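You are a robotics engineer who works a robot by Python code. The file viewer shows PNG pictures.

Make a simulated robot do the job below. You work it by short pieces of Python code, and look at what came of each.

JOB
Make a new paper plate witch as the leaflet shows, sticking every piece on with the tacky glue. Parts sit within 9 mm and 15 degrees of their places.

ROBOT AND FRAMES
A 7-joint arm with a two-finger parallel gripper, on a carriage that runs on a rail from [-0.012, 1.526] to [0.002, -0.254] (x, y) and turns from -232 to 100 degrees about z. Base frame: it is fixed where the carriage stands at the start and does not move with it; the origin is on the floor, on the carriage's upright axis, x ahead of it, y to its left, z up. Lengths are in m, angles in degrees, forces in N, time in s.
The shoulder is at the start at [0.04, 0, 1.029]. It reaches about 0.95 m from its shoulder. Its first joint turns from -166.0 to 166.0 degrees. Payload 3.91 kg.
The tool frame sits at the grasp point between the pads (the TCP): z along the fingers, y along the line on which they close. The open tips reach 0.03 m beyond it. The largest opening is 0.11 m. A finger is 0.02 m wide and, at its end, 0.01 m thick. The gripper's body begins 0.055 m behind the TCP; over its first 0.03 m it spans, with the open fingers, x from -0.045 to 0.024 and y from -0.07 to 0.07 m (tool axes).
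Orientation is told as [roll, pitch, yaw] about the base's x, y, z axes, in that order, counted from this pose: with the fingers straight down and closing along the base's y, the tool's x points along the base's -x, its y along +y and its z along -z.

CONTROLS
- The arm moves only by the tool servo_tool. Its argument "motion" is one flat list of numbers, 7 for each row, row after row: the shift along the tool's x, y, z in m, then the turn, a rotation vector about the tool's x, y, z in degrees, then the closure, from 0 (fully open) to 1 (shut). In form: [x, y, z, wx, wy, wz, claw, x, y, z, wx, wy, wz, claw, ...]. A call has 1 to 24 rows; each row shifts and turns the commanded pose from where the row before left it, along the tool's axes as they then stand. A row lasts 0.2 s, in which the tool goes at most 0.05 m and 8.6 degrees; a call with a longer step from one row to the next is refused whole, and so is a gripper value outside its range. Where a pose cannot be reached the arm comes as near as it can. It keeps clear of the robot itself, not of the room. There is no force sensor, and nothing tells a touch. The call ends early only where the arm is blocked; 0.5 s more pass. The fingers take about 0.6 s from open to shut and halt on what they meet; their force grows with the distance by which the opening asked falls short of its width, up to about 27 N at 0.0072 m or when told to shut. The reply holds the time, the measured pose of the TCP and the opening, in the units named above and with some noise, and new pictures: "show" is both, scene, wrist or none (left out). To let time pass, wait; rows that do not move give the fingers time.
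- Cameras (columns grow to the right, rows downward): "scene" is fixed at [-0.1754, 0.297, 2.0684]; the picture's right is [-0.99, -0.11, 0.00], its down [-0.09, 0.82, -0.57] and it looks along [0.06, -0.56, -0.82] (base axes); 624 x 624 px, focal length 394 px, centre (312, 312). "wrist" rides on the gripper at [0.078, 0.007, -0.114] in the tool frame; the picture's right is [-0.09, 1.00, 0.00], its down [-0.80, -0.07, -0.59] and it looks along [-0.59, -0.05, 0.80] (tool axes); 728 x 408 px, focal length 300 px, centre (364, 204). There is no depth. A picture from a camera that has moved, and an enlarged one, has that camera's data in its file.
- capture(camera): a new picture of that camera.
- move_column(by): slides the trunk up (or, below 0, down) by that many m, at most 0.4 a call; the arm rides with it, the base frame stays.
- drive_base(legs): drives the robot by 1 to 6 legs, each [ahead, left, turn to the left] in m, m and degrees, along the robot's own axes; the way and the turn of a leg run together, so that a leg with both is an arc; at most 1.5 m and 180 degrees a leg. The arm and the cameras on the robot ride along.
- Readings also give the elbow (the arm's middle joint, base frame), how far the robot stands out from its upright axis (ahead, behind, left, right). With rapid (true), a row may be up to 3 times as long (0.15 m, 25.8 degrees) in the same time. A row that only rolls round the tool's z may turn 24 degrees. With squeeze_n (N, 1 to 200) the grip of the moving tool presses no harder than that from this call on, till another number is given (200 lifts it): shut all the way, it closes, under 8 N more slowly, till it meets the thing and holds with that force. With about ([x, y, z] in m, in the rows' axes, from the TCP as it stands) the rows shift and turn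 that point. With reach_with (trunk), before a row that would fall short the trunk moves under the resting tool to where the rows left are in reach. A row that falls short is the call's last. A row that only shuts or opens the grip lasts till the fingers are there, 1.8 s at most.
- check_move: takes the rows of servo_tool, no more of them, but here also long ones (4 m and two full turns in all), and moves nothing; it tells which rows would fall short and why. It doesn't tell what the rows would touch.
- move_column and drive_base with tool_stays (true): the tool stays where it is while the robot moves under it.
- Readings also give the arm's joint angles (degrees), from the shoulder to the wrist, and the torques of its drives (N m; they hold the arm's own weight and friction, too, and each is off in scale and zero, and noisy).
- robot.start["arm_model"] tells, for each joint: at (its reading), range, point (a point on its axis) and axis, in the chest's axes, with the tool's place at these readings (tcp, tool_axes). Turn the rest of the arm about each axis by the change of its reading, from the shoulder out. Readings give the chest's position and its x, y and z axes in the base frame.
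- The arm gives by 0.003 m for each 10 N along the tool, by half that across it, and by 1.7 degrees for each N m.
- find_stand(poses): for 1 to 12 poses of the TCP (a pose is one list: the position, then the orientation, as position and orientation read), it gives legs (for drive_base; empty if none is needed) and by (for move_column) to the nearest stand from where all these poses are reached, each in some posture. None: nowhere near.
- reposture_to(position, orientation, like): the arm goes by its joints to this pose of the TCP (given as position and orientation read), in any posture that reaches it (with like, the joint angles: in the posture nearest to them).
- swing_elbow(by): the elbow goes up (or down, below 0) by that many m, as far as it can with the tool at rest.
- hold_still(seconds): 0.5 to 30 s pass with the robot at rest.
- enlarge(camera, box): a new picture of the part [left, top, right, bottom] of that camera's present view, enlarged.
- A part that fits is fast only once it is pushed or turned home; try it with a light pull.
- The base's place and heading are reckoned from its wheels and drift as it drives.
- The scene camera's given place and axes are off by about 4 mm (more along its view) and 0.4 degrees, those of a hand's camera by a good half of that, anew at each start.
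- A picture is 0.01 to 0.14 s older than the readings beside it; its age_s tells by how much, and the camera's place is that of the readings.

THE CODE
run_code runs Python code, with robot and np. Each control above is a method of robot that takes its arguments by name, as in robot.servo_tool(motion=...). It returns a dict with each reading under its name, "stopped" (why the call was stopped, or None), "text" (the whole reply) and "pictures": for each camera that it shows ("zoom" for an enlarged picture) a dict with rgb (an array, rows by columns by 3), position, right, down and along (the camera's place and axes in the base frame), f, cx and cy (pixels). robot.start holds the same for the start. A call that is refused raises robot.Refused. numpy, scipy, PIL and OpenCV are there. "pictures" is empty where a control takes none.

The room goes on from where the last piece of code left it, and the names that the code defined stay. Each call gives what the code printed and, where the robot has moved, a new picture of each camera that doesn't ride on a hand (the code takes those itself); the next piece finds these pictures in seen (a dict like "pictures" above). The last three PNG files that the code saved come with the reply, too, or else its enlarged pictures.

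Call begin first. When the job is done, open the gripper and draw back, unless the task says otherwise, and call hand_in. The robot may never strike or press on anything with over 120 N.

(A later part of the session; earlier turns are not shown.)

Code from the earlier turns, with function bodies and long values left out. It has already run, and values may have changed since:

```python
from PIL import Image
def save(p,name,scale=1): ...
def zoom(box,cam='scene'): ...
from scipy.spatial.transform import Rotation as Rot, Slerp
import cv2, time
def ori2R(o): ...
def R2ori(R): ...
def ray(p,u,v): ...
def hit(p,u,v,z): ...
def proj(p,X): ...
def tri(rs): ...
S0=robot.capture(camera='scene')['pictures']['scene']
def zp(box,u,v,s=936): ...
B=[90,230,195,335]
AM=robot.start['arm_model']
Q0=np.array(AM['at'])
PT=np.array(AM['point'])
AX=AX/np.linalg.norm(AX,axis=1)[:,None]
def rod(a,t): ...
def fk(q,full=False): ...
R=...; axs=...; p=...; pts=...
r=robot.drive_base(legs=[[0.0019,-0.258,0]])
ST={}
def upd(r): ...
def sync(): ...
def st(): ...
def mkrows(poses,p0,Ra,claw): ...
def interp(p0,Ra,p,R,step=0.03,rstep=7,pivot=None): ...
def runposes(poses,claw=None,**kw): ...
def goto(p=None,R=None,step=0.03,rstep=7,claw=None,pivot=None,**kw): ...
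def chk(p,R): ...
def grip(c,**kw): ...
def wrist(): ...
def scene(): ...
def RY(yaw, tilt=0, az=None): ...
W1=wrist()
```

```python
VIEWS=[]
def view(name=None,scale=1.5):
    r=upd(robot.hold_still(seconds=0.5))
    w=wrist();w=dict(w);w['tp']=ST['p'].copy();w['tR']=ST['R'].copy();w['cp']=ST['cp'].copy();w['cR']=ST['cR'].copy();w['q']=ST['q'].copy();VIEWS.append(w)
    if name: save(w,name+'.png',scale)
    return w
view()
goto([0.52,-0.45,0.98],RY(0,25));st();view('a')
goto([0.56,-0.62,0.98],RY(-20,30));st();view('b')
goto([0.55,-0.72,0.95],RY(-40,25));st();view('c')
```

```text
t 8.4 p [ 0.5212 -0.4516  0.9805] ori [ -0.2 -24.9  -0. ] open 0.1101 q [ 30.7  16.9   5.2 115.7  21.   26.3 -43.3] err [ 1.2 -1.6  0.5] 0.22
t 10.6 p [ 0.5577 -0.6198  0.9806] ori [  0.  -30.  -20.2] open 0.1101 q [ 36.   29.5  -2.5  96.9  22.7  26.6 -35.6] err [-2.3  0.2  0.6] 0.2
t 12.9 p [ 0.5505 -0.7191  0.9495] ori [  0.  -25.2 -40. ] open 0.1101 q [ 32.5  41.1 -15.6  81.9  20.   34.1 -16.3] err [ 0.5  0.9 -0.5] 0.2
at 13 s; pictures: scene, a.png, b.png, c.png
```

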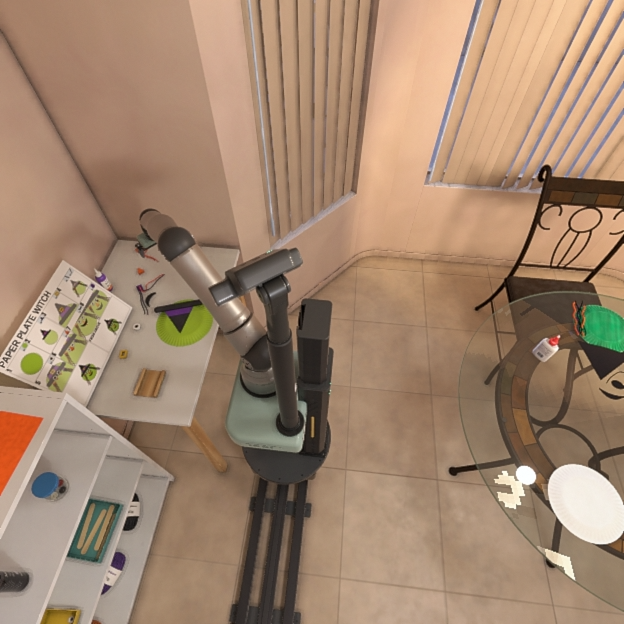

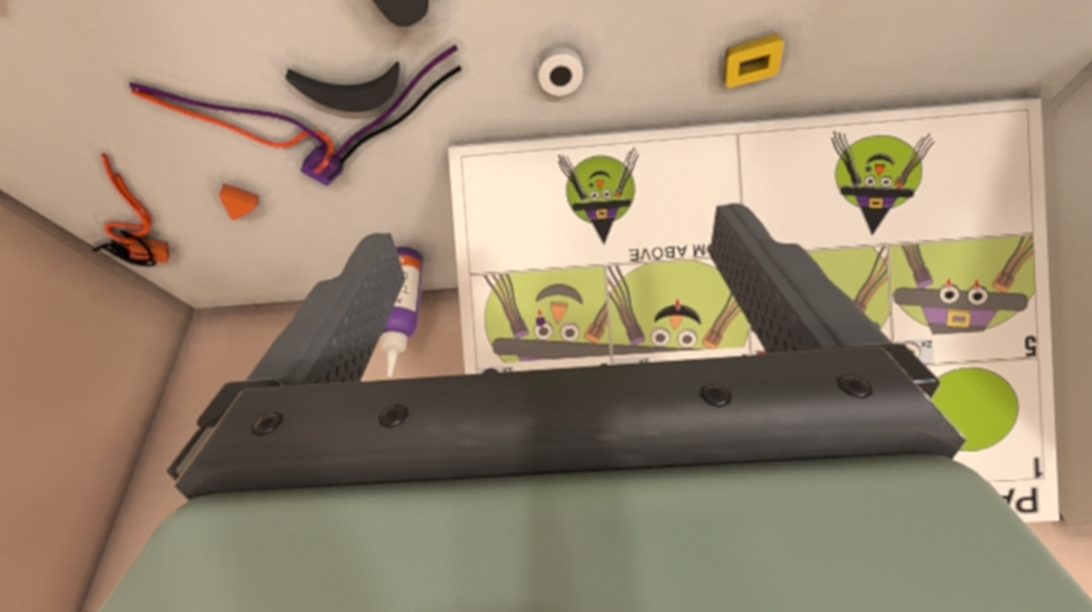

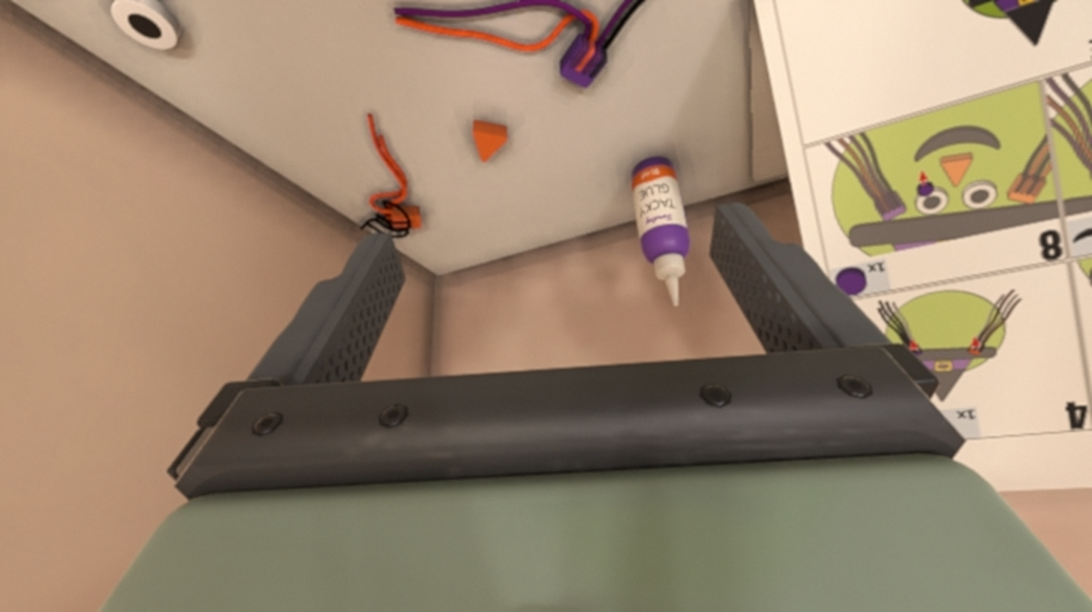

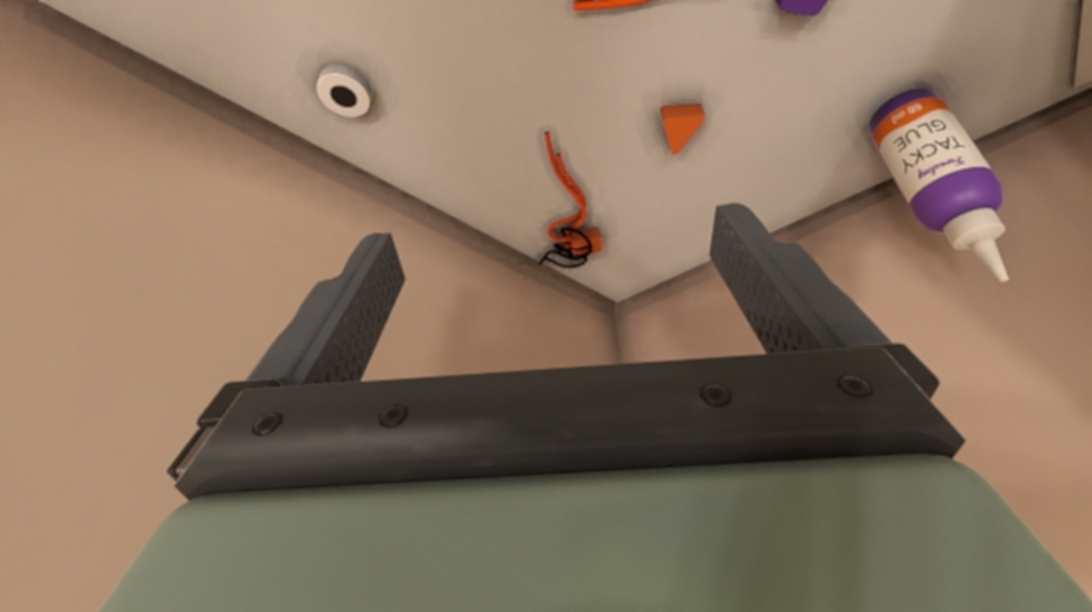

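```python
def T(*obs,s=1.5): 
    X,e=tri([ray(VIEWS[i],u/s,v/s) for i,u,v in obs]);return X.round(4),np.round(np.array(e)*1000,1)
print('eye2',T((0,801,146),(1,560,75)))
print('eye1',T((2,147,25),(3,343,96)))
print('corner',T((1,194,308),(2,438,275),(3,617,302)))
print('nozzle',T((2,676,305),(3,1005,280),(1,390,379)))
print('nosetip',T((1,233,220),(2,484,162),(3,675,155)))
print('leafA',T((0,759,222),(1,449,146)), tri([ray(S0,*zp(B,379,692)),ray(VIEWS[1],449/1.5,146/1.5)]))
print('leaftopA',tri([ray(S0,*zp([0,250,140,410],246,39,624))]*1+[ray(VIEWS[2],870/1.5,495/1.5)]))
print('hat tip on leaflet',T((0,913,260),(1,604,243),(2,1035,44)))
print('eye2 scene',tri([ray(S0,*zp(B,415,859)),ray(VIEWS[1],560/1.5,75/1.5),ray(VIEWS[0],801/1.5,146/1.5)]))
print('eye1 scene',tri([ray(S0,*zp(B,851,205)),ray(VIEWS[2],147/1.5,25/1.5),ray(VIEWS[3],343/1.5,96/1.5)]))
print(chk([0.60,-0.46,0.90],RY(0,25)))
```

```text
eye2 (array([ 0.5815, -0.4404,  0.7894]), array([0.9, 0.9]))
eye1 (array([ 0.5066, -0.8311,  0.7894]), array([0.1, 0.1]))
corner (array([ 0.8272, -0.8768,  0.7864]), array([0.9, 0.2, 0.9]))
nozzle (array([ 0.7665, -0.6058,  0.9095]), array([1.3, 1.4, 2.5]))
nosetip (array([ 0.6775, -0.7202,  0.7963]), array([0.3, 0.2, 0.2]))
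leafA (array([ 0.5664, -0.5   ,  0.867 ]), array([4.6, 4.6])) (array([ 0.6398008 , -0.52832582,  0.77756058]), [0.0018154997463786608, 0.0018154997463786017])
leaftopA (array([ 0.80877323, -0.5170324 ,  1.04675082]), [0.0046208498113568305, 0.0046208498113570395])
hat tip on leaflet (array([ 0.6735, -0.4161,  0.8525]), array([0.6, 0.2, 0.5]))
eye2 scene (array([ 0.58489651, -0.43982338,  0.78643444]), [0.0026687760883653652, 0.0021734421731814703, 0.0009933281562917074])
eye1 scene (array([ 0.5045732 , -0.82189537,  0.79983832]), [0.0010096104504583917, 0.0012534920213438112, 0.00033364822725794925])
every row is in reach
at 13 s; pictures: scene
```

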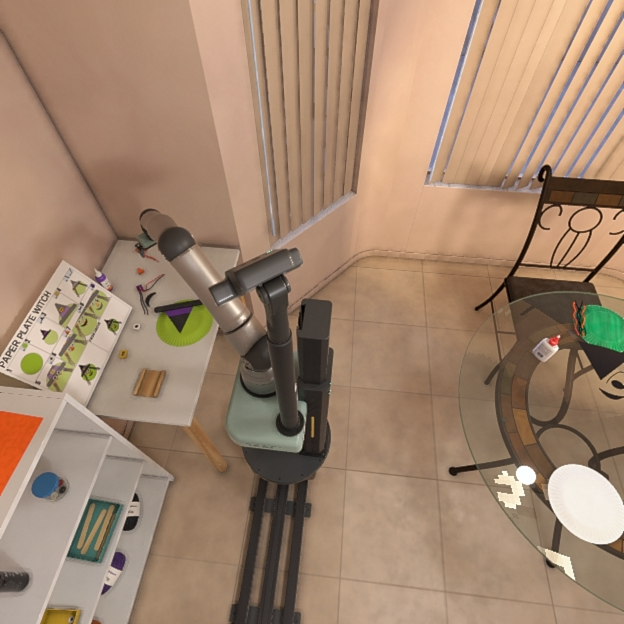

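```python
goto([0.55,-0.45,0.95],RY(0,30));goto([0.585,-0.425,0.895],RY(0,30));st();w=view('a')
c=proj(w,[0.66,-0.42,0.825]);print(c)
ZL=zoom([int(c[0]-62),int(c[1]-62),int(c[0]+62),int(c[1]+62)],'wrist');print(ZL['rgb'].shape,ZL['f']);save(ZL,'b.png',1.5)
```

```text
t 16.7 p [ 0.5848 -0.4246  0.8954] ori [  0.1 -29.9  -0.2] open 0.1101 q [ 31.2  30.9  12.9 112.8  24.5   9.7 -44.7] err [-0.2  0.4  0.4] 0.2
[374.52710655 155.73089475]
(408, 728, 3) 986.9
at 17 s; pictures: scene, a.png, b.png
```

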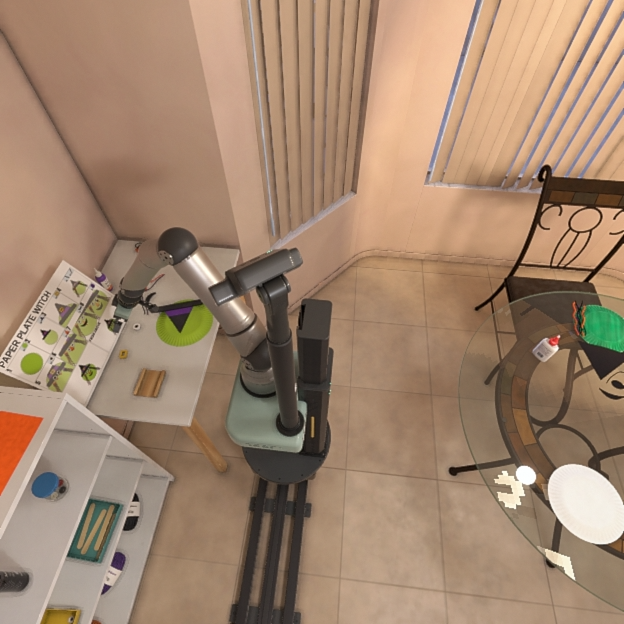

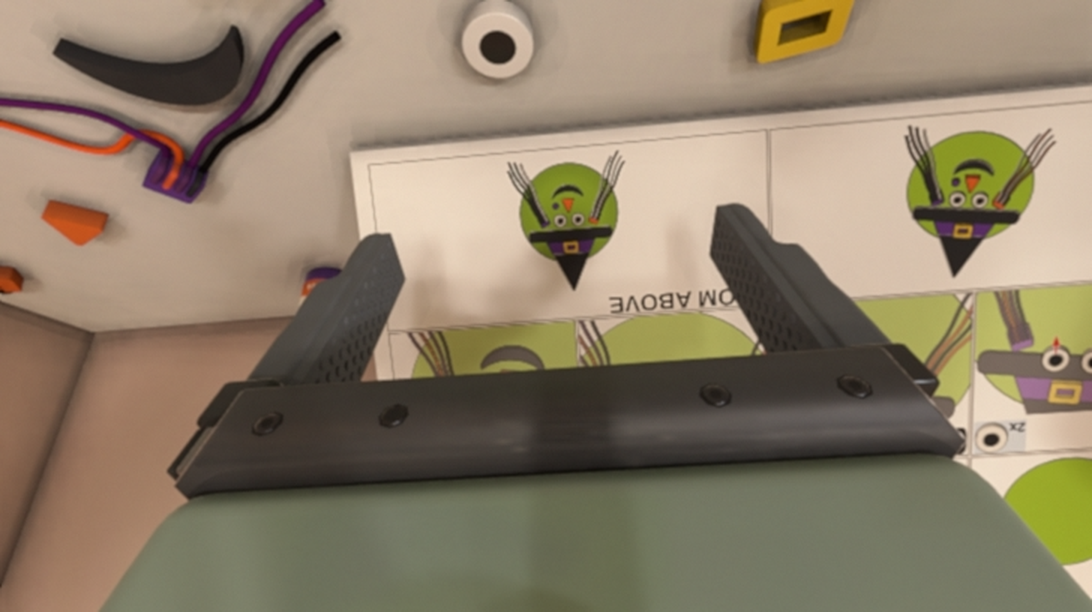

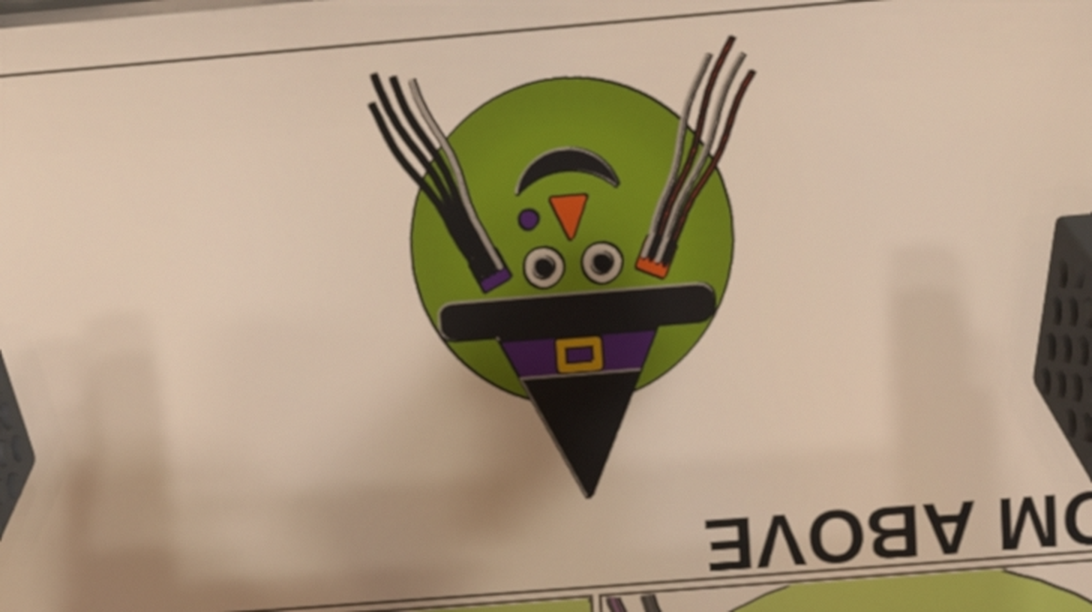

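```python
for o in [((1,460,157),(4,369,165)),((1,737,135),(4,767,130)),((1,470,275),(4,388,331),(2,805,147)),((1,604,243),(4,574,290),(2,1035,44))]: print(T(*o))
ZL2=zoom([int(c[0]-45),int(c[1]-58),int(c[0]+55),int(c[1]+42)],'wrist')
def rect(p,O,ex,ey,W,H,res):
    xs=(np.arange(W)-W/2+0.5)*res;ys=(H/2-np.arange(H)-0.5)*res
    X=np.array(O)+xs[None,:,None]*np.array(ex)+ys[:,None,None]*np.array(ey)
    uv=(proj(p,X)-0.5).astype(np.float32)
    return cv2.remap(p['rgb'],uv[...,0],uv[...,1],cv2.INTER_CUBIC)
A=T((1,460,157),(4,369,165))[0];Bq=T((1,737,135),(4,767,130))[0];C=T((1,470,275),(4,388,331),(2,805,147))[0]
ex=(A-Bq);ex/=np.linalg.norm(ex);ey=C-A;ey-=ex*(ey@ex);ey/=np.linalg.norm(ey);n=np.cross(ex,ey);print(ex,ey,n)
o,d=ray(ZL,572/1.5,238/1.5);O=o+d*((A-o)@n)/(d@n);print(O)
LEAF=rect(ZL2,O,ex,ey,1000,1100,0.00008);Image.fromarray(LEAF).save('a.png')
```

```text
(array([ 0.643 , -0.52  ,  0.7837]), array([0.5, 0.5]))
(array([ 0.6517, -0.3076,  0.7764]), array([0.8, 0.8]))
(array([ 0.679 , -0.5162,  0.8667]), array([1.2, 1.5, 0.8]))
(array([ 0.6736, -0.4159,  0.8519]), array([0.5, 0.3, 0.2]))
[-0.04090202 -0.99857356  0.03432009] [0.39661612 0.01530036 0.91785704] [-0.91707289  0.05115411  0.39542456]
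[ 0.66073272 -0.41543807  0.81129926]
at 17 s; pictures: a.png
```

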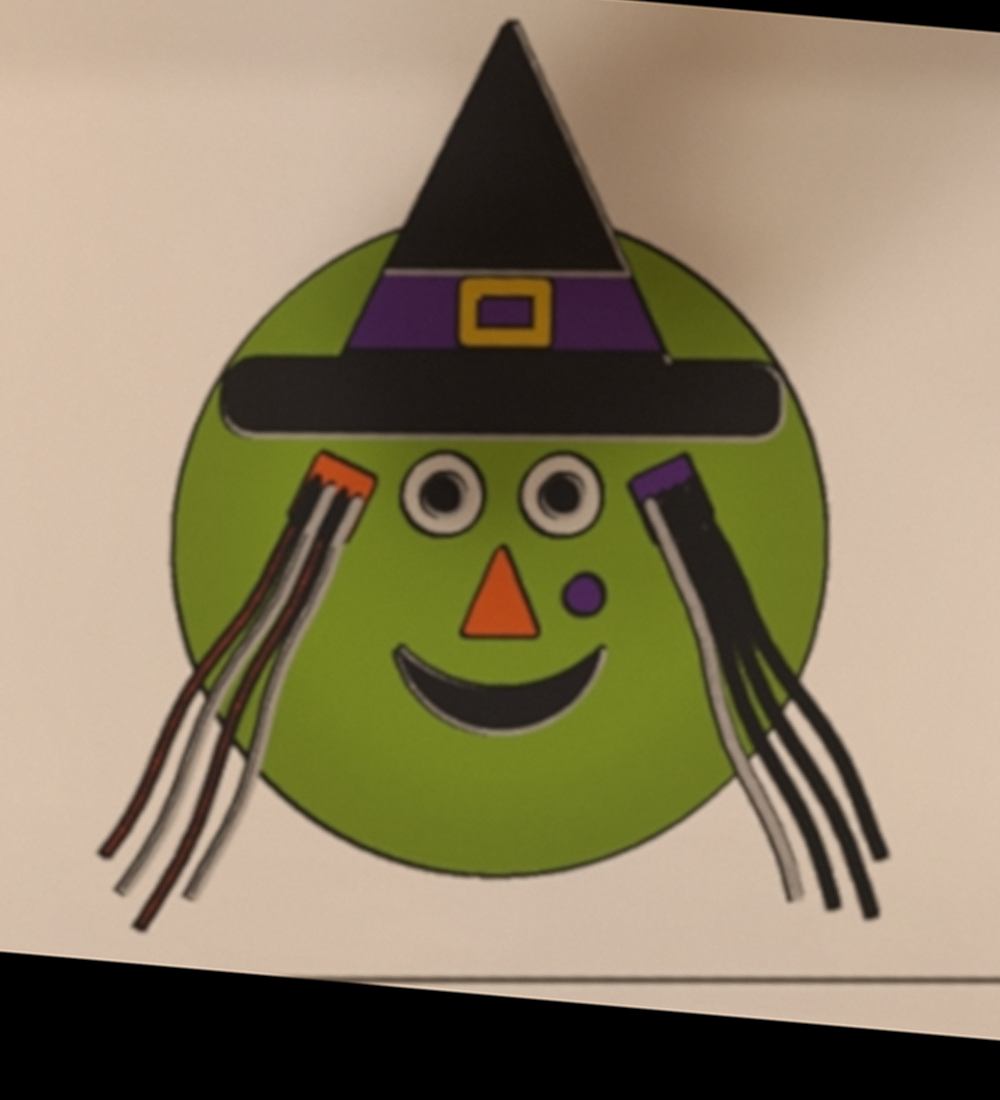

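```python
goto([0.53,-0.44,0.95],RY(0,10));view()
goto([0.49,-0.48,0.97],RY(0,0));st();view('a')
goto([0.52,-0.27,0.93],RY(0,0));st();view('b')
goto([0.45,-0.36,0.93],RY(-70,0));st();view('c')
```

```text
t 20.4 p [ 0.4894 -0.4817  0.9707] ori [ 0.2 -0.2  0.1] open 0.1101 q [ 18.5  24.3 -10.2 102.7   5.6  53.4 -31.3] err [-0.6 -1.7  0.7] 0.3
t 23.0 p [ 0.5217 -0.2728  0.9281] ori [ 0.1 -0.1  0.1] open 0.1101 q [ -2.8  25.2  -5.6 108.9   3.5  46.   -4.8] err [ 1.7 -2.8 -1.9] 0.17
t 25.8 p [ 0.4508 -0.3604  0.9303] ori [  0.1   0.  -70. ] open 0.1101 q [ -6.   19.4 -23.1 120.4  11.2  42.1  45.7] err [ 0.8 -0.4  0.3] 0.1
at 26 s; pictures: scene, a.png, b.png, c.png
```

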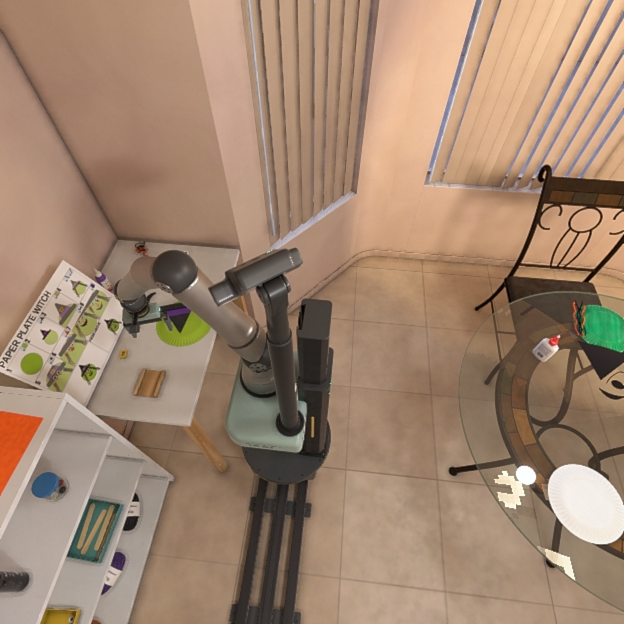

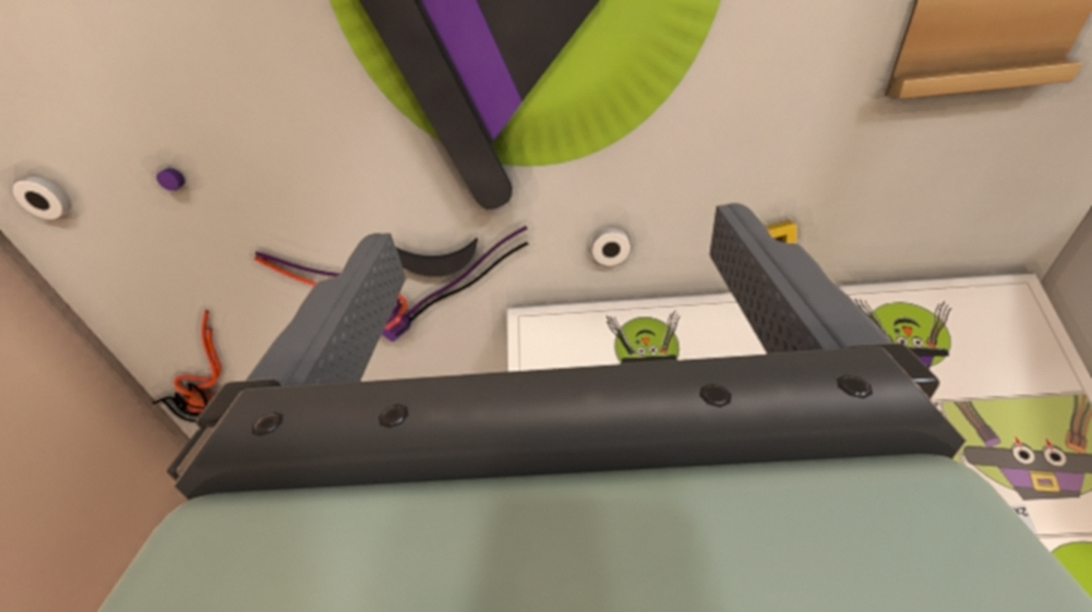

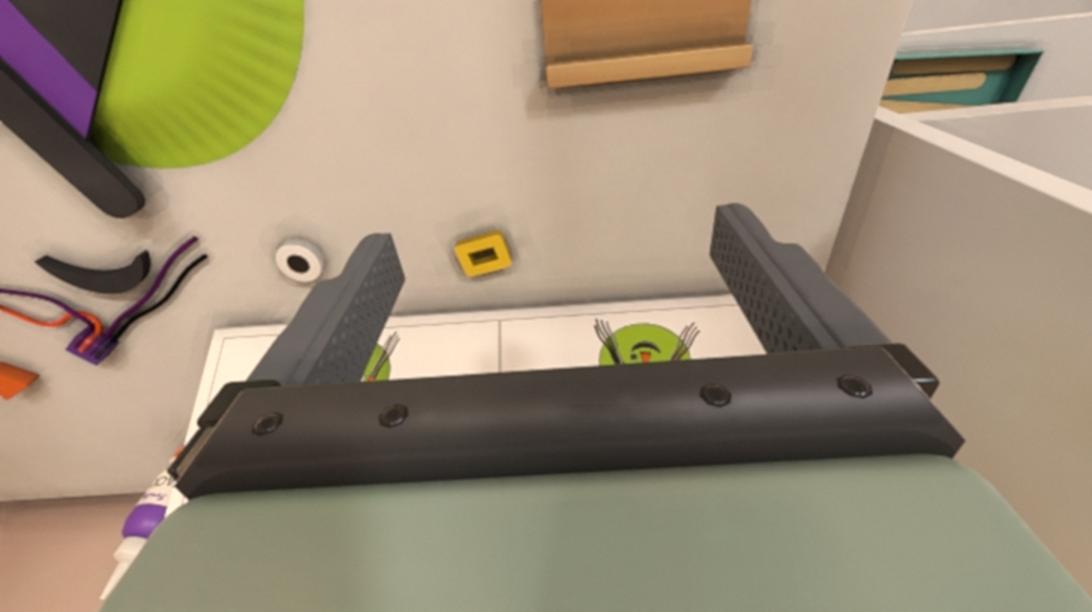

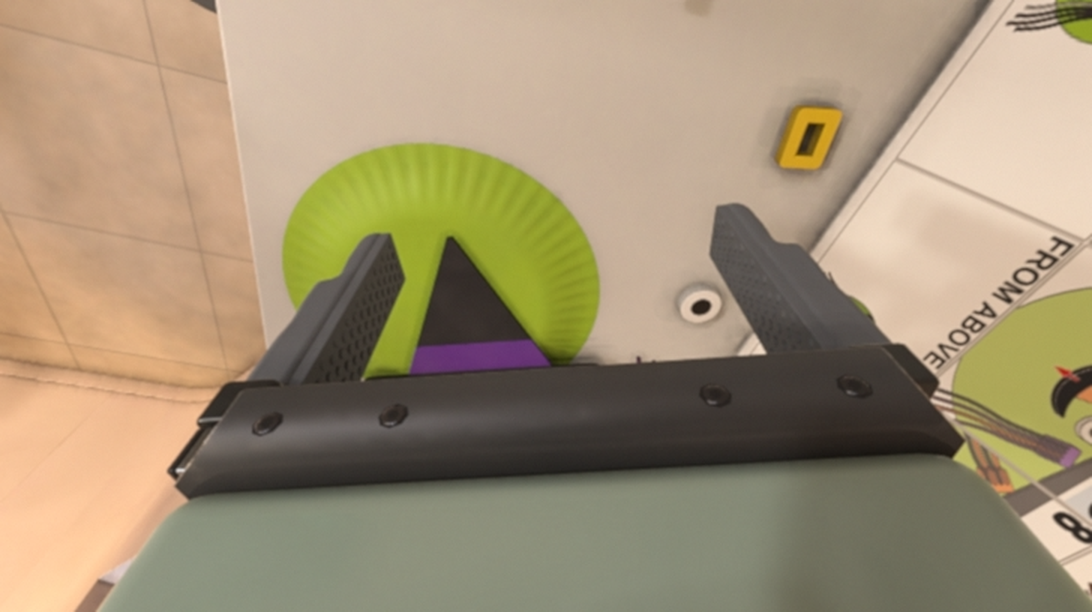

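```python
goto([0.48,-0.45,0.92],RY(-100,0));st();view('a')
goto([0.56,-0.45,0.88],RY(-90,0));view()
goto([0.56,-0.44,0.86],RY(-30,0));view()
goto([0.56,-0.44,0.86],RY(40,0));view()
goto([0.54,-0.47,0.90],RY(90,0));st();view('b')
goto([0.47,-0.53,0.92],RY(100,0));st();view('c')
```

```text
t 27.9 p [ 0.4797 -0.4492  0.9205] ori [-2.000e-01  1.000e-01 -1.002e+02] open 0.1101 q [  0.2  28.7 -29.2 109.6  18.9  46.8  60.6] err [-0.3  0.8  0.5] 0.3
t 38.3 p [ 0.5398 -0.47    0.8986] ori [ 0.1 -0.1 90. ] open 0.1101 q [  38.7   37.    21.5   96.9  -16.7   49.4 -100.1] err [-0.2  0.  -1.4] 0.14
t 40.2 p [ 0.4705 -0.5313  0.9206] ori [ -0.2   0.  100.1] open 0.1101 q [  51.4   31.3   24.5  103.6  -16.6   48.5 -119.1] err [ 0.5 -1.3  0.6] 0.22
at 41 s; pictures: scene, a.png, b.png, c.png
```

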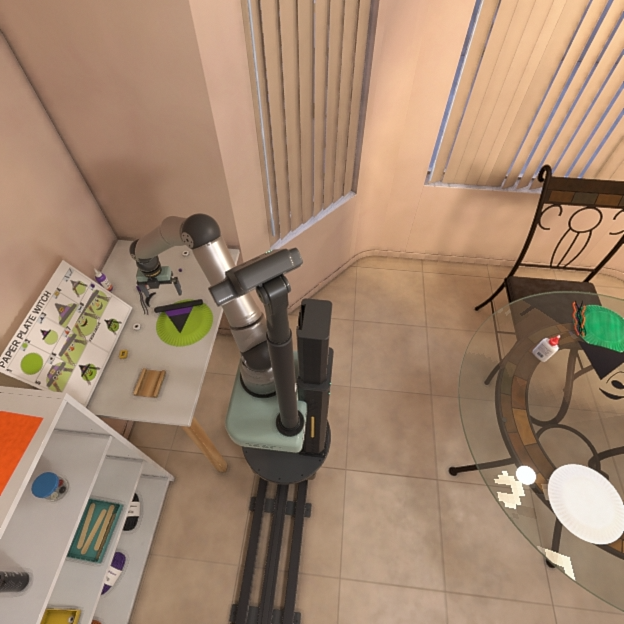

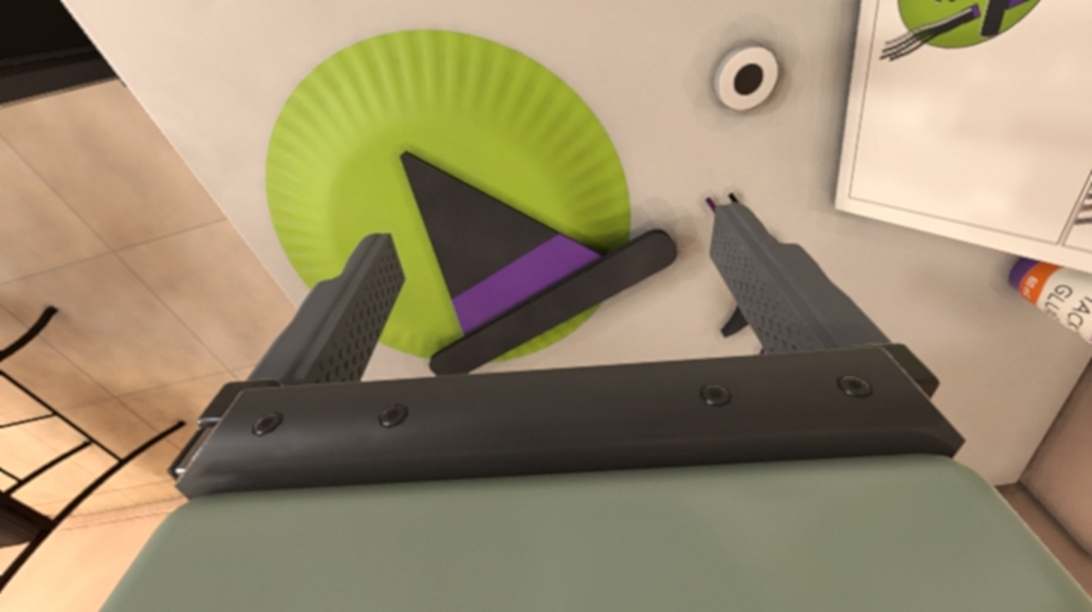

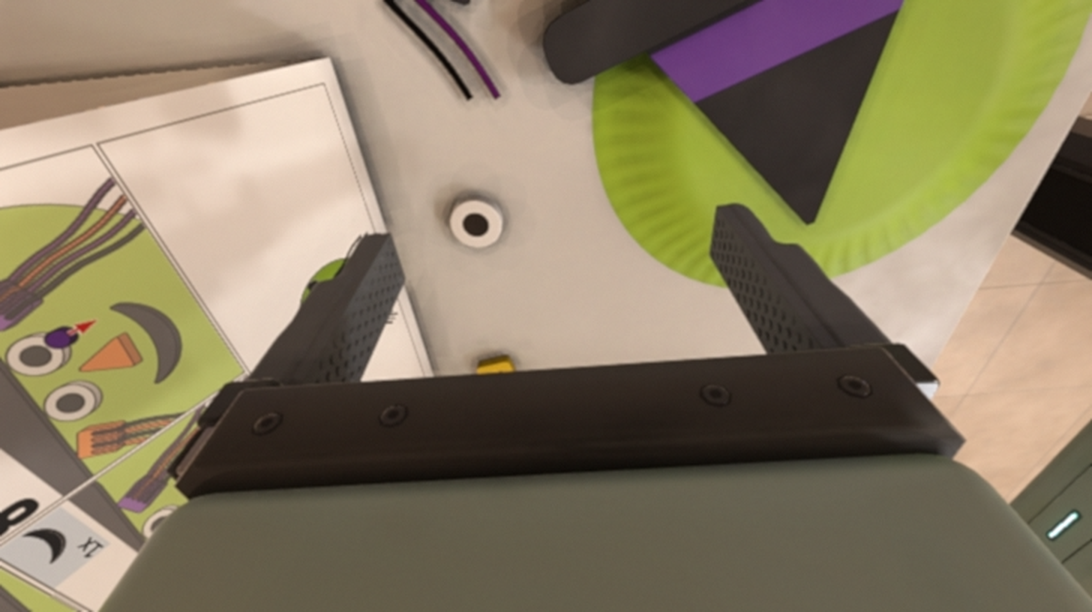

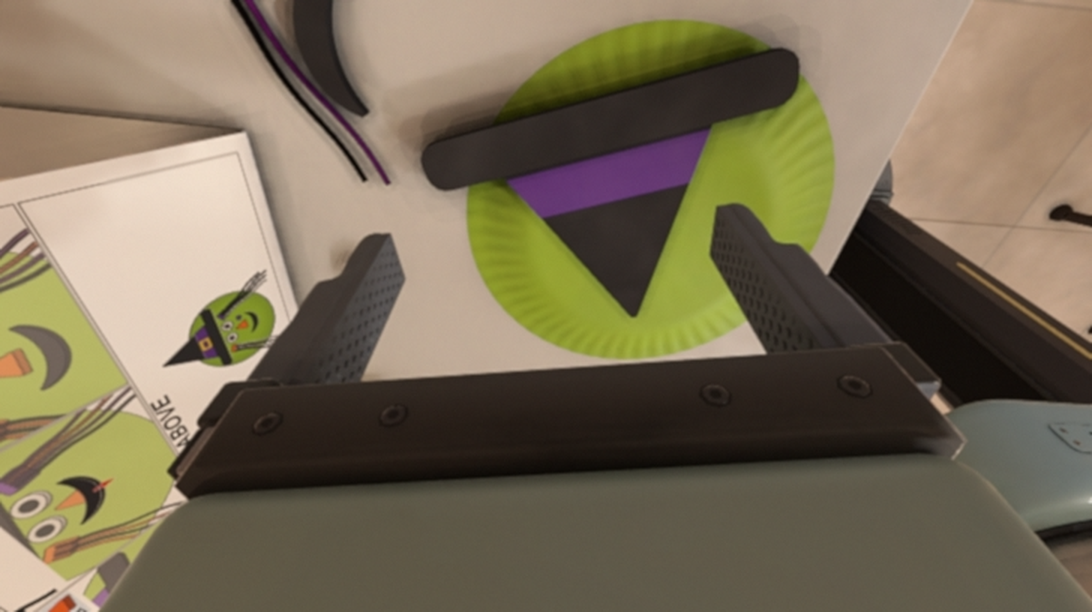

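```python
from scipy.optimize import least_squares
from scipy import ndimage as ndi
def pupil(w,X,rad=14):
    c=proj(w,X);u,v=int(c[0]),int(c[1])
    if not(6<u<722 and 5<v<400): return None
    g=w['rgb'].astype(float).mean(2)
    u0,v0=max(0,u-rad-6),max(0,v-rad-6);sub=g[v0:v+rad+7,u0:u+rad+7]
    th=(sub.min()+np.percentile(sub,95))/2
    lab,n=ndi.label(sub<th);best=None
    for i in range(1,n+1):
        m=lab==i
        if m[0].any() or m[-1].any() or m[:,0].any() or m[:,-1].any() or m.sum()<12 or sub[m].min()>90: continue
        md=ndi.binary_dilation(m,iterations=2);hi=np.percentile(sub[md],90);wt=np.clip((hi-sub)/(hi-np.median(sub[m])),0,1)*md
        cy,cx=ndi.center_of_mass(wt);d=np.hypot(cx+u0+.5-c[0],cy+v0+.5-c[1])
        if d<8 and(best is None or d<best[0]):best=(d,cx+u0+.5,cy+v0+.5)
    return None if best is None else np.array(best[1:])
FE={'eye2':np.array([0.5815,-0.4404,0.7894]),'eye1':np.array([0.5066,-0.8311,0.7894])}
OBS=[]
for i,w in enumerate(VIEWS):
    for k,X in FE.items():
        o=pupil(w,X)
        if o is not None: OBS.append((i,k,o));print(i,k,o.round(1),(o-proj(w,X)).round(1))
for w in VIEWS[:4]:
    Rc=np.array([w['right'],w['down'],w['along']]).T
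    print((w['tR'].T@(w['position']-w['tp'])).round(4),(w['tR'].T@Rc).round(4).tolist())
```

```text
0 eye2 [534.2  98. ] [0.9 1.2]
1 eye2 [373.8  50.8] [ 0.1 -0.2]
2 eye1 [96.5 17.6] [-1.3  0.9]
3 eye1 [229.1  64.4] [0.3 0.3]
4 eye2 [331.9  31.7] [ 1.2 -4. ]
5 eye2 [368.5 114.5] [1.3 0.2]
6 eye2 [407.5 166.5] [ 0.8 -0.8]
6 eye1 [ 24.8 133.9] [-2.5  1. ]
7 eye2 [198.8 176.1] [1.3 1.3]
8 eye2 [467.5 204.9] [ 1.4 -0.1]
9 eye2 [499.  53.] [ 3.5 -0.4]
10 eye2 [399.7 107. ] [ 4.9 -0.4]
11 eye2 [385.6 157.7] [3.8 0. ]
11 eye1 [ 19.2 305.5] [1.5 2.2]
12 eye2 [347.8 156.6] [ 1.7 -0.4]
13 eye2 [317.2 149.9] [-0.3 -2.7]
[ 0.0767  0.006  -0.1124] [[-0.0877, -0.8006, -0.5928], [0.9961, -0.0703, -0.0525], [0.0004, -0.5951, 0.8037]]
[ 0.0781  0.0056 -0.1133] [[-0.0855, -0.8018, -0.5916], [0.9964, -0.0709, -0.0478], [-0.0037, -0.5935, 0.8049]]
[ 0.0779  0.0056 -0.1126] [[-0.0883, -0.8002, -0.5931], [0.9961, -0.0699, -0.0538], [0.0016, -0.5956, 0.8033]]
[ 0.0787  0.0054 -0.1144] [[-0.0883, -0.8009, -0.5922], [0.9961, -0.071, -0.0525], [-0.0001, -0.5945, 0.8042]]
at 41 s; pictures: none, as the robot has not moved
```

```python
def corr(w,x):
    Rc=np.array([w['right'],w['down'],w['along']]).T
    o=dict(w);o['position']=np.array(w['position'])+Rc@x[:3];Rn=Rc@Rot.from_rotvec(x[3:6]).as_matrix()
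    o['right'],o['down'],o['along']=Rn.T;return o
MAN=[(9,'htip',405/1.5,155/1.5),(8,'htip',450/1.5,239/1.5),(13,'htip',810/1.5,221/1.5),(14,'htip',634/1.5,314/1.5)]
def res(x):
    F={'eye2':x[6:9],'eye1':np.r_[x[9:11],x[8]]}
    r=[ (proj(corr(VIEWS[i],x),F[k])-o)/0.8 for i,k,o in OBS]
    return np.r_[np.ravel(r),x[:3]/0.003,x[3:6]/np.radians(0.3)]
s=least_squares(res,np.r_[np.zeros(6),FE['eye2'],FE['eye1'][:2]],x_scale=0.001)
print(s.x[:3]*1000,np.degrees(s.x[3:6]),s.x[6:]);print((s.fun[:-6]*0.8).round(1).reshape(-1,2).tolist())
print(np.sqrt(np.diag(np.linalg.inv(s.jac.T@s.jac)))*1000)
CAL=s.x[:6]
print(tri([ray(corr(VIEWS[i],CAL),u,v) for i,k,u,v in MAN]))
```

```text
[-2.59508362 -0.85451567  2.99209232] [0.13045776 0.15077544 0.1412139 ] [ 0.58292814 -0.44123523  0.78502945  0.50786724 -0.83560459]
[[-0.6, -0.6], [0.5, -1.1], [0.0, -0.8], [0.0, 1.0], [0.5, 0.8], [-0.5, -0.5], [-0.2, 1.0], [0.6, 0.3], [0.4, -0.7], [0.8, -0.2], [0.2, -0.3], [-0.1, -0.2], [-0.8, 0.4], [-0.6, -0.0], [-1.0, -0.4], [0.8, 0.7]]
[0.52580685 0.79976183 0.65475921 2.41903127 1.70610272 1.66622965
 0.29186472 0.27698076 0.96485024 0.60969623 0.89508889]
(array([ 0.40487336, -0.42997241,  0.79032394]), [0.0002543478605394133, 0.0005224942766645095, 0.0003575401977999645, 9.302466790399692e-05])
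at 41 s; pictures: none, as the robot has not moved
```

```python
Rs=[];ts=[]
for w in VIEWS:
    Rc=np.array([w['right'],w['down'],w['along']]).T
    Rs.append(w['tR'].T@Rc);ts.append(w['tR'].T@(w['position']-w['tp']))
RC0=Rot.from_matrix(Rs).mean().as_matrix();TC0=np.mean(ts,0);print(TC0,RC0)
def toolcam(p,cal=None):
    o=dict(p);o['position']=TC0;o['right'],o['down'],o['along']=RC0.T
    return corr(o,CAL if cal is None else cal)
ZF1=zoom([215,130,305,220],'wrist');ZF2=zoom([440,115,530,205],'wrist')
save(ZF1,'a.png',1.5);save(ZF2,'b.png',1.5)
save(zoom([270,0,580,250],'wrist'),'c.png',1.5)
```

```text
[ 0.07782523  0.00624308 -0.11272262] [[-8.79905519e-02 -8.00855617e-01 -5.92357952e-01]
 [ 9.96121309e-01 -7.07574408e-02 -5.23041342e-02]
 [-2.56730539e-05 -5.94662648e-01  8.03975332e-01]]
at 41 s; pictures: a.png, b.png, c.png
```

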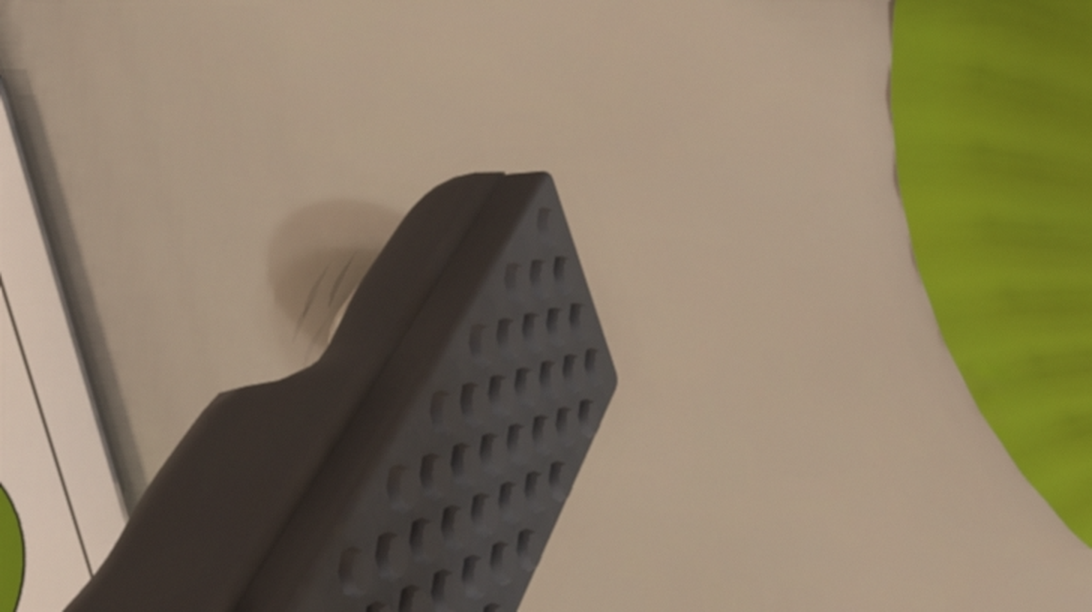

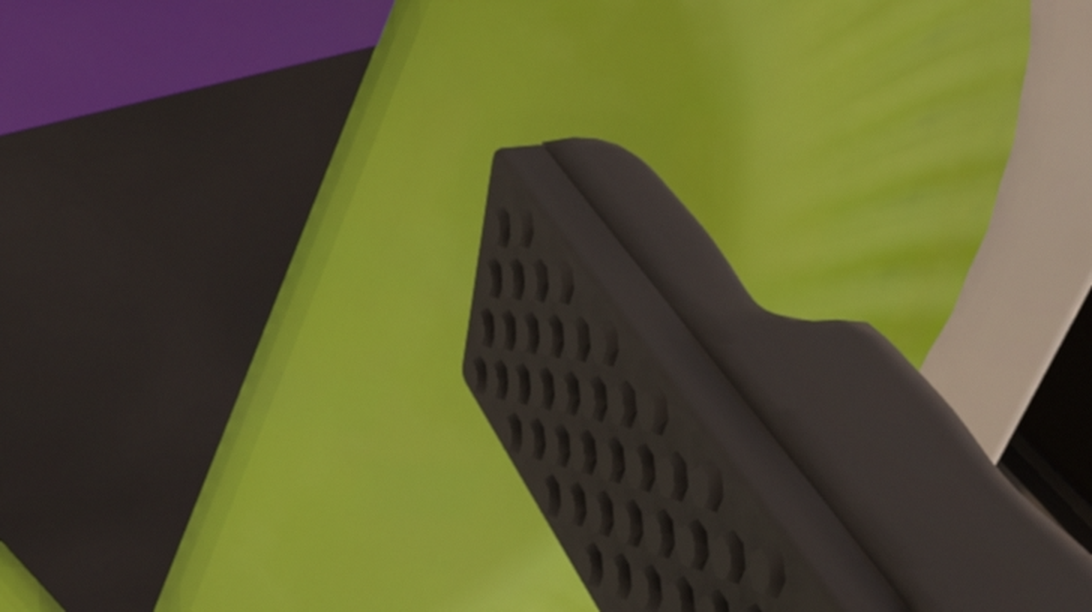

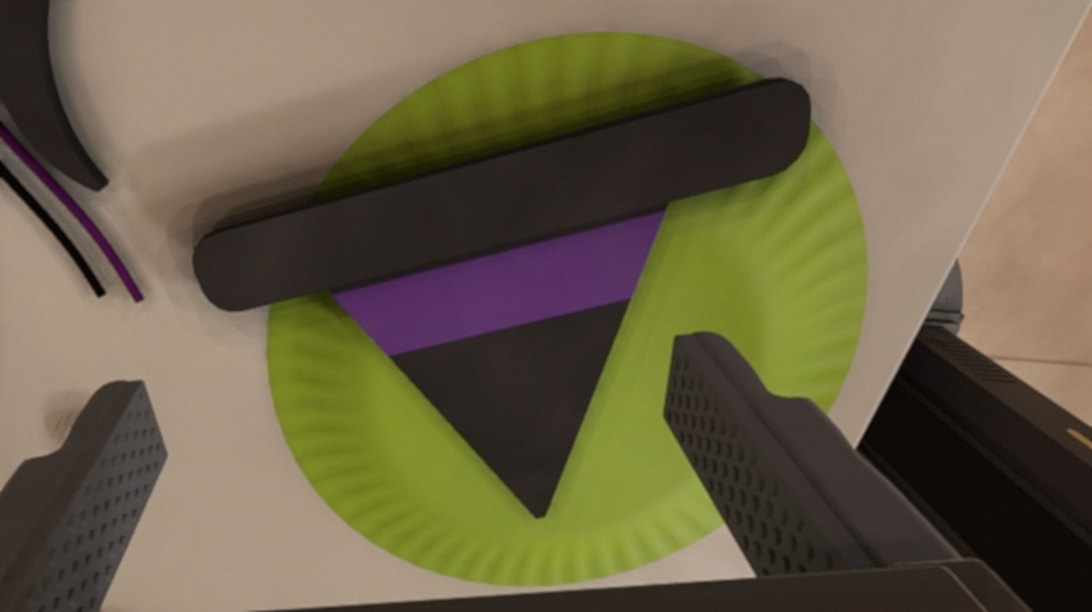

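```python
for cal in (np.zeros(6),CAL):
  for p,pts,y in ((ZF1,[(550,171),(619,381)],-0.055),(ZF2,[(495,149),(461,372)],0.055)):
    for u,v in pts:
        o,d=ray(toolcam(p,cal),u/1.5,v/1.5);print((o+d*(y-o[1])/d[1]).round(4))
def greenmask(rgb):
    h=cv2.cvtColor(rgb,cv2.COLOR_RGB2HSV);return (h[...,0]>28)&(h[...,0]<50)&(h[...,1]>110)&(h[...,2]>50)
def plate_rays(w,cen,z=0.777):
    # sub-pixel rim points along radial lines
    rgb=w['rgb'].astype(np.float32);ch=rgb[...,1]-rgb[...,2];out=[]
    for a in np.radians(np.arange(0,360,4)):
        rr=np.linspace(0.085,0.115,61);X=np.c_[cen[0]+rr*np.cos(a),cen[1]+rr*np.sin(a),np.full(61,z)]
        uv=proj(w,X)
        if uv.min()<2 or uv[:,0].max()>rgb.shape[1]-2 or uv[:,1].max()>rgb.shape[0]-2: continue
        f=lambda im:ndi.map_coordinates(im,[uv[:,1]-.5,uv[:,0]-.5],order=1)
        c=f(ch);b=f(rgb[...,2]);g=f(rgb[...,1])
        if c[:6].mean()<60 or c[-6:].mean()>35 or b[-25:].min()<20 or b[-6:].mean()<95 or g.min()<90: continue
        th=(c[:10].mean()+c[-6:].mean())/2;i=np.where(c>th)[0].max()
        if i>=60: continue
        t=(c[i]-th)/(c[i]-c[i+1]);out.append(ray(w,*(uv[i]+(uv[i+1]-uv[i])*t)))
    return out
RR=[]
for i in (0,5,6,7,8,9,10,13,14):
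    rr=plate_rays(corr(VIEWS[i],CAL),(0.415,-0.475));RR+=rr;print(i,len(rr))
O_=np.array([a for a,b in RR]);D_=np.array([b for a,b in RR])
def rp(x):
    X=O_+D_*((x[2]-O_[:,2])/D_[:,2])[:,None];return np.hypot(X[:,0]-x[0],X[:,1]-x[1])-x[3]
s2=least_squares(rp,[0.415,-0.475,0.777,0.1],loss='soft_l1',f_scale=0.0005);print(s2.x,np.median(abs(s2.fun)))
```

```text
[ 0.009  -0.055   0.0309]
[-0.0107 -0.055   0.031 ]
[0.0139 0.055  0.0215]
[-0.0043  0.055   0.0218]
[ 0.0109 -0.055   0.029 ]
[-0.0081 -0.055   0.0291]
[0.0104 0.055  0.0303]
[-0.0086  0.055   0.0307]
0 13
5 10
6 24
7 23
8 44
9 34
10 32
13 33
14 29
[ 0.40743988 -0.48705393  0.77747552  0.10997631] 0.00046153399126841466
at 41 s; pictures: none, as the robot has not moved
```

```python
CALV=[corr(w,CAL) for w in VIEWS]
def T(*obs,s=1.5): 
    X,e=tri([ray(corr(VIEWS[i],CAL),u/s,v/s) for i,u,v in obs]);return X.round(4),np.round(np.array(e)*1000,1)
print('band top, +x side',T((9,560,235),(13,695,101),(14,544,218),(8,532,340),(6,523,102)))
print('band top, -x side',T((9,453,301),(14,686,184),(8,417,347)))
print('band bot +x',T((13,651,56),(14,508,180),(6,494,140)))
from PIL import ImageDraw
def ortho(p,cx,cy,z,half=0.12,N=900,grid=0.02,name=None,marks=(),gain=1.0):
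    res=2*half/N
    im=rect(p,[cx,cy,z],[1,0,0],[0,1,0],N,N,res)
    if gain!=1: im=(255*(im/255.)**(1/gain)).astype(np.uint8)
    I=Image.fromarray(im);d=ImageDraw.Draw(I,'RGBA')
    f=lambda x,y:((x-cx)/res+N/2,N/2-(y-cy)/res)
    if grid:
      for k in range(int(np.ceil((cx-half)/grid)),int((cx+half)//grid)+1):
        u=f(k*grid,0)[0];d.line([u,0,u,N],fill=(0,255,255,70));d.text((u+2,2),'%.3f'%(k*grid),fill=(0,0,255))
      for k in range(int(np.ceil((cy-half)/grid)),int((cy+half)//grid)+1):
        v=f(0,k*grid)[1];d.line([0,v,N,v],fill=(0,255,255,70));d.text((2,v+2),'%.3f'%(k*grid),fill=(0,0,255))
    for m in marks:
        m=np.atleast_2d(m)
        if len(m)==1:
            u,v=f(*m[0][:2]);d.line([u-6,v,u+6,v],fill=(255,0,0));d.line([u,v-6,u,v+6],fill=(255,0,0))
        else: d.line([f(*q[:2]) for q in m],fill=(255,0,0))
    if name: I.save(name+'.png')
    return I
RR=[]
for i in (0,5,6,7,8,9,10,13,14):
    w=CALV[i]
    RR+=plate_rays(w,(0.4074,-0.487),0.7775) if False else []
ortho(CALV[14],0.44,-0.49,0.80,0.15,name='a',gain=1.5);ortho(CALV[9],0.44,-0.49,0.80,0.15,name='b',gain=1.5)
```

```text
band top, +x side (array([ 0.4723, -0.4954,  0.7923]), array([1. , 0.9, 1.6, 0.6, 1.1]))
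band top, -x side (array([ 0.3947, -0.5227,  0.7935]), array([0.7, 0.9, 1.1]))
band bot +x (array([ 0.4927, -0.5154,  0.7904]), array([0.4, 0.6, 0.2]))
at 41 s; pictures: a.png, b.png
```

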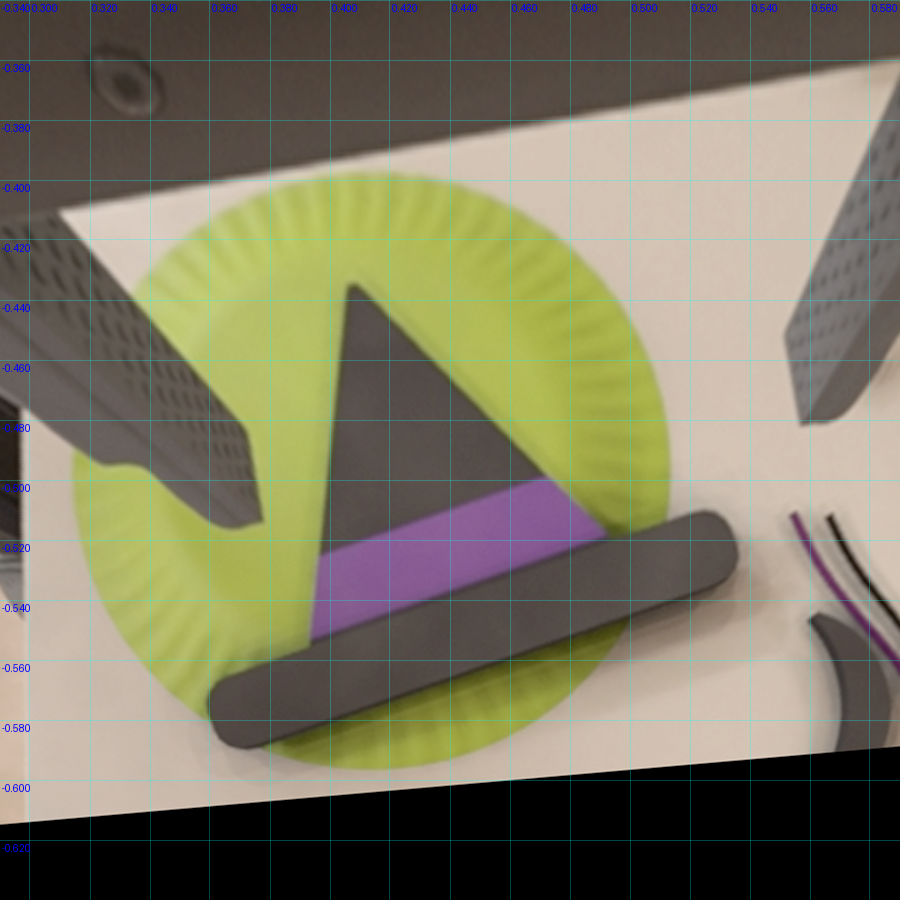

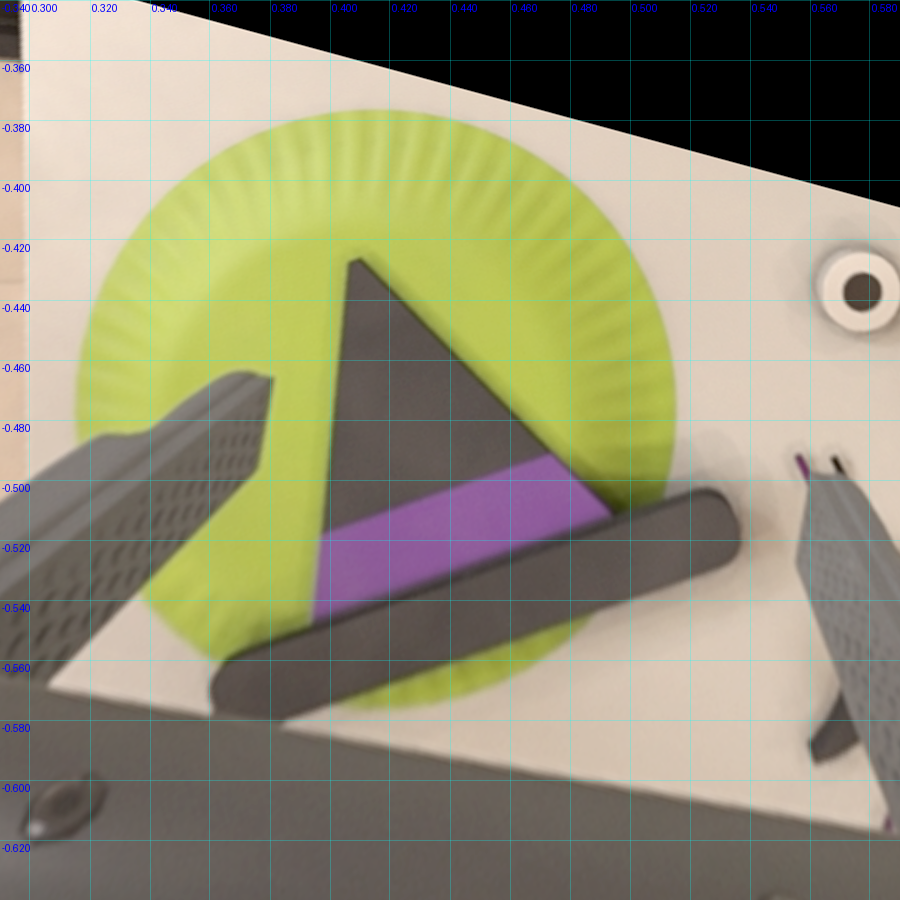

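```python
b=hit(S0,697/4,390+350/4,0.0);print('shelf bottom corner',b)
print(tri([ray(S0,262/4,390+14/4),(b,np.array([0,0,1.]))]))
print('wrist line',[tri([ray(CALV[7],u/1.5,v/1.5),(b,np.array([0,0,1.]))]) for u,v in [(877,118),(1092,222)]])
goto([0.47,-0.42,0.95],RY(90,0));goto([0.46,-0.29,0.93],RY(90,0));st();view('a')
goto([0.46,-0.27,0.90],RY(85,25));st();view('b')
goto([0.47,-0.25,0.93],RY(10,0));st();view('c')
```

```text
shelf bottom corner [ 0.54979611 -0.05769759  0.        ]
(array([ 0.54977881, -0.05773295,  1.04454586]), [3.936293412013975e-05, 3.936293412004867e-05])
wrist line [(array([ 0.54574298, -0.05588592,  0.72377152]), [0.0044395986440684525, 0.004439598644068403]), (array([ 0.54736346, -0.05656634,  0.8733235 ]), [0.002682816464353604, 0.002682816464353566])]
t 43.5 p [ 0.4598 -0.2887  0.9304] ori [ 0.   0.  89.9] open 0.1101 q [ 28.4  19.7  27.8 120.5 -13.4  42.8 -82. ] err [-0.2  1.3  0.4] 0.1
t 45.3 p [ 0.4617 -0.2705  0.9008] ori [  0.2 -25.1  85. ] open 0.1101 q [  47.    29.7   40.1  121.5   10.3   38.  -103.7] err [ 1.7 -0.5  0.8] 0.22
t 48.7 p [ 0.4717 -0.2519  0.9296] ori [0.1 0.1 9.9] open 0.1101 q [  5.8  19.1   7.8 118.7  -3.7  42.6  -5.7] err [ 1.7 -1.9 -0.4] 0.17
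at 49 s; pictures: scene, a.png, b.png, c.png
```

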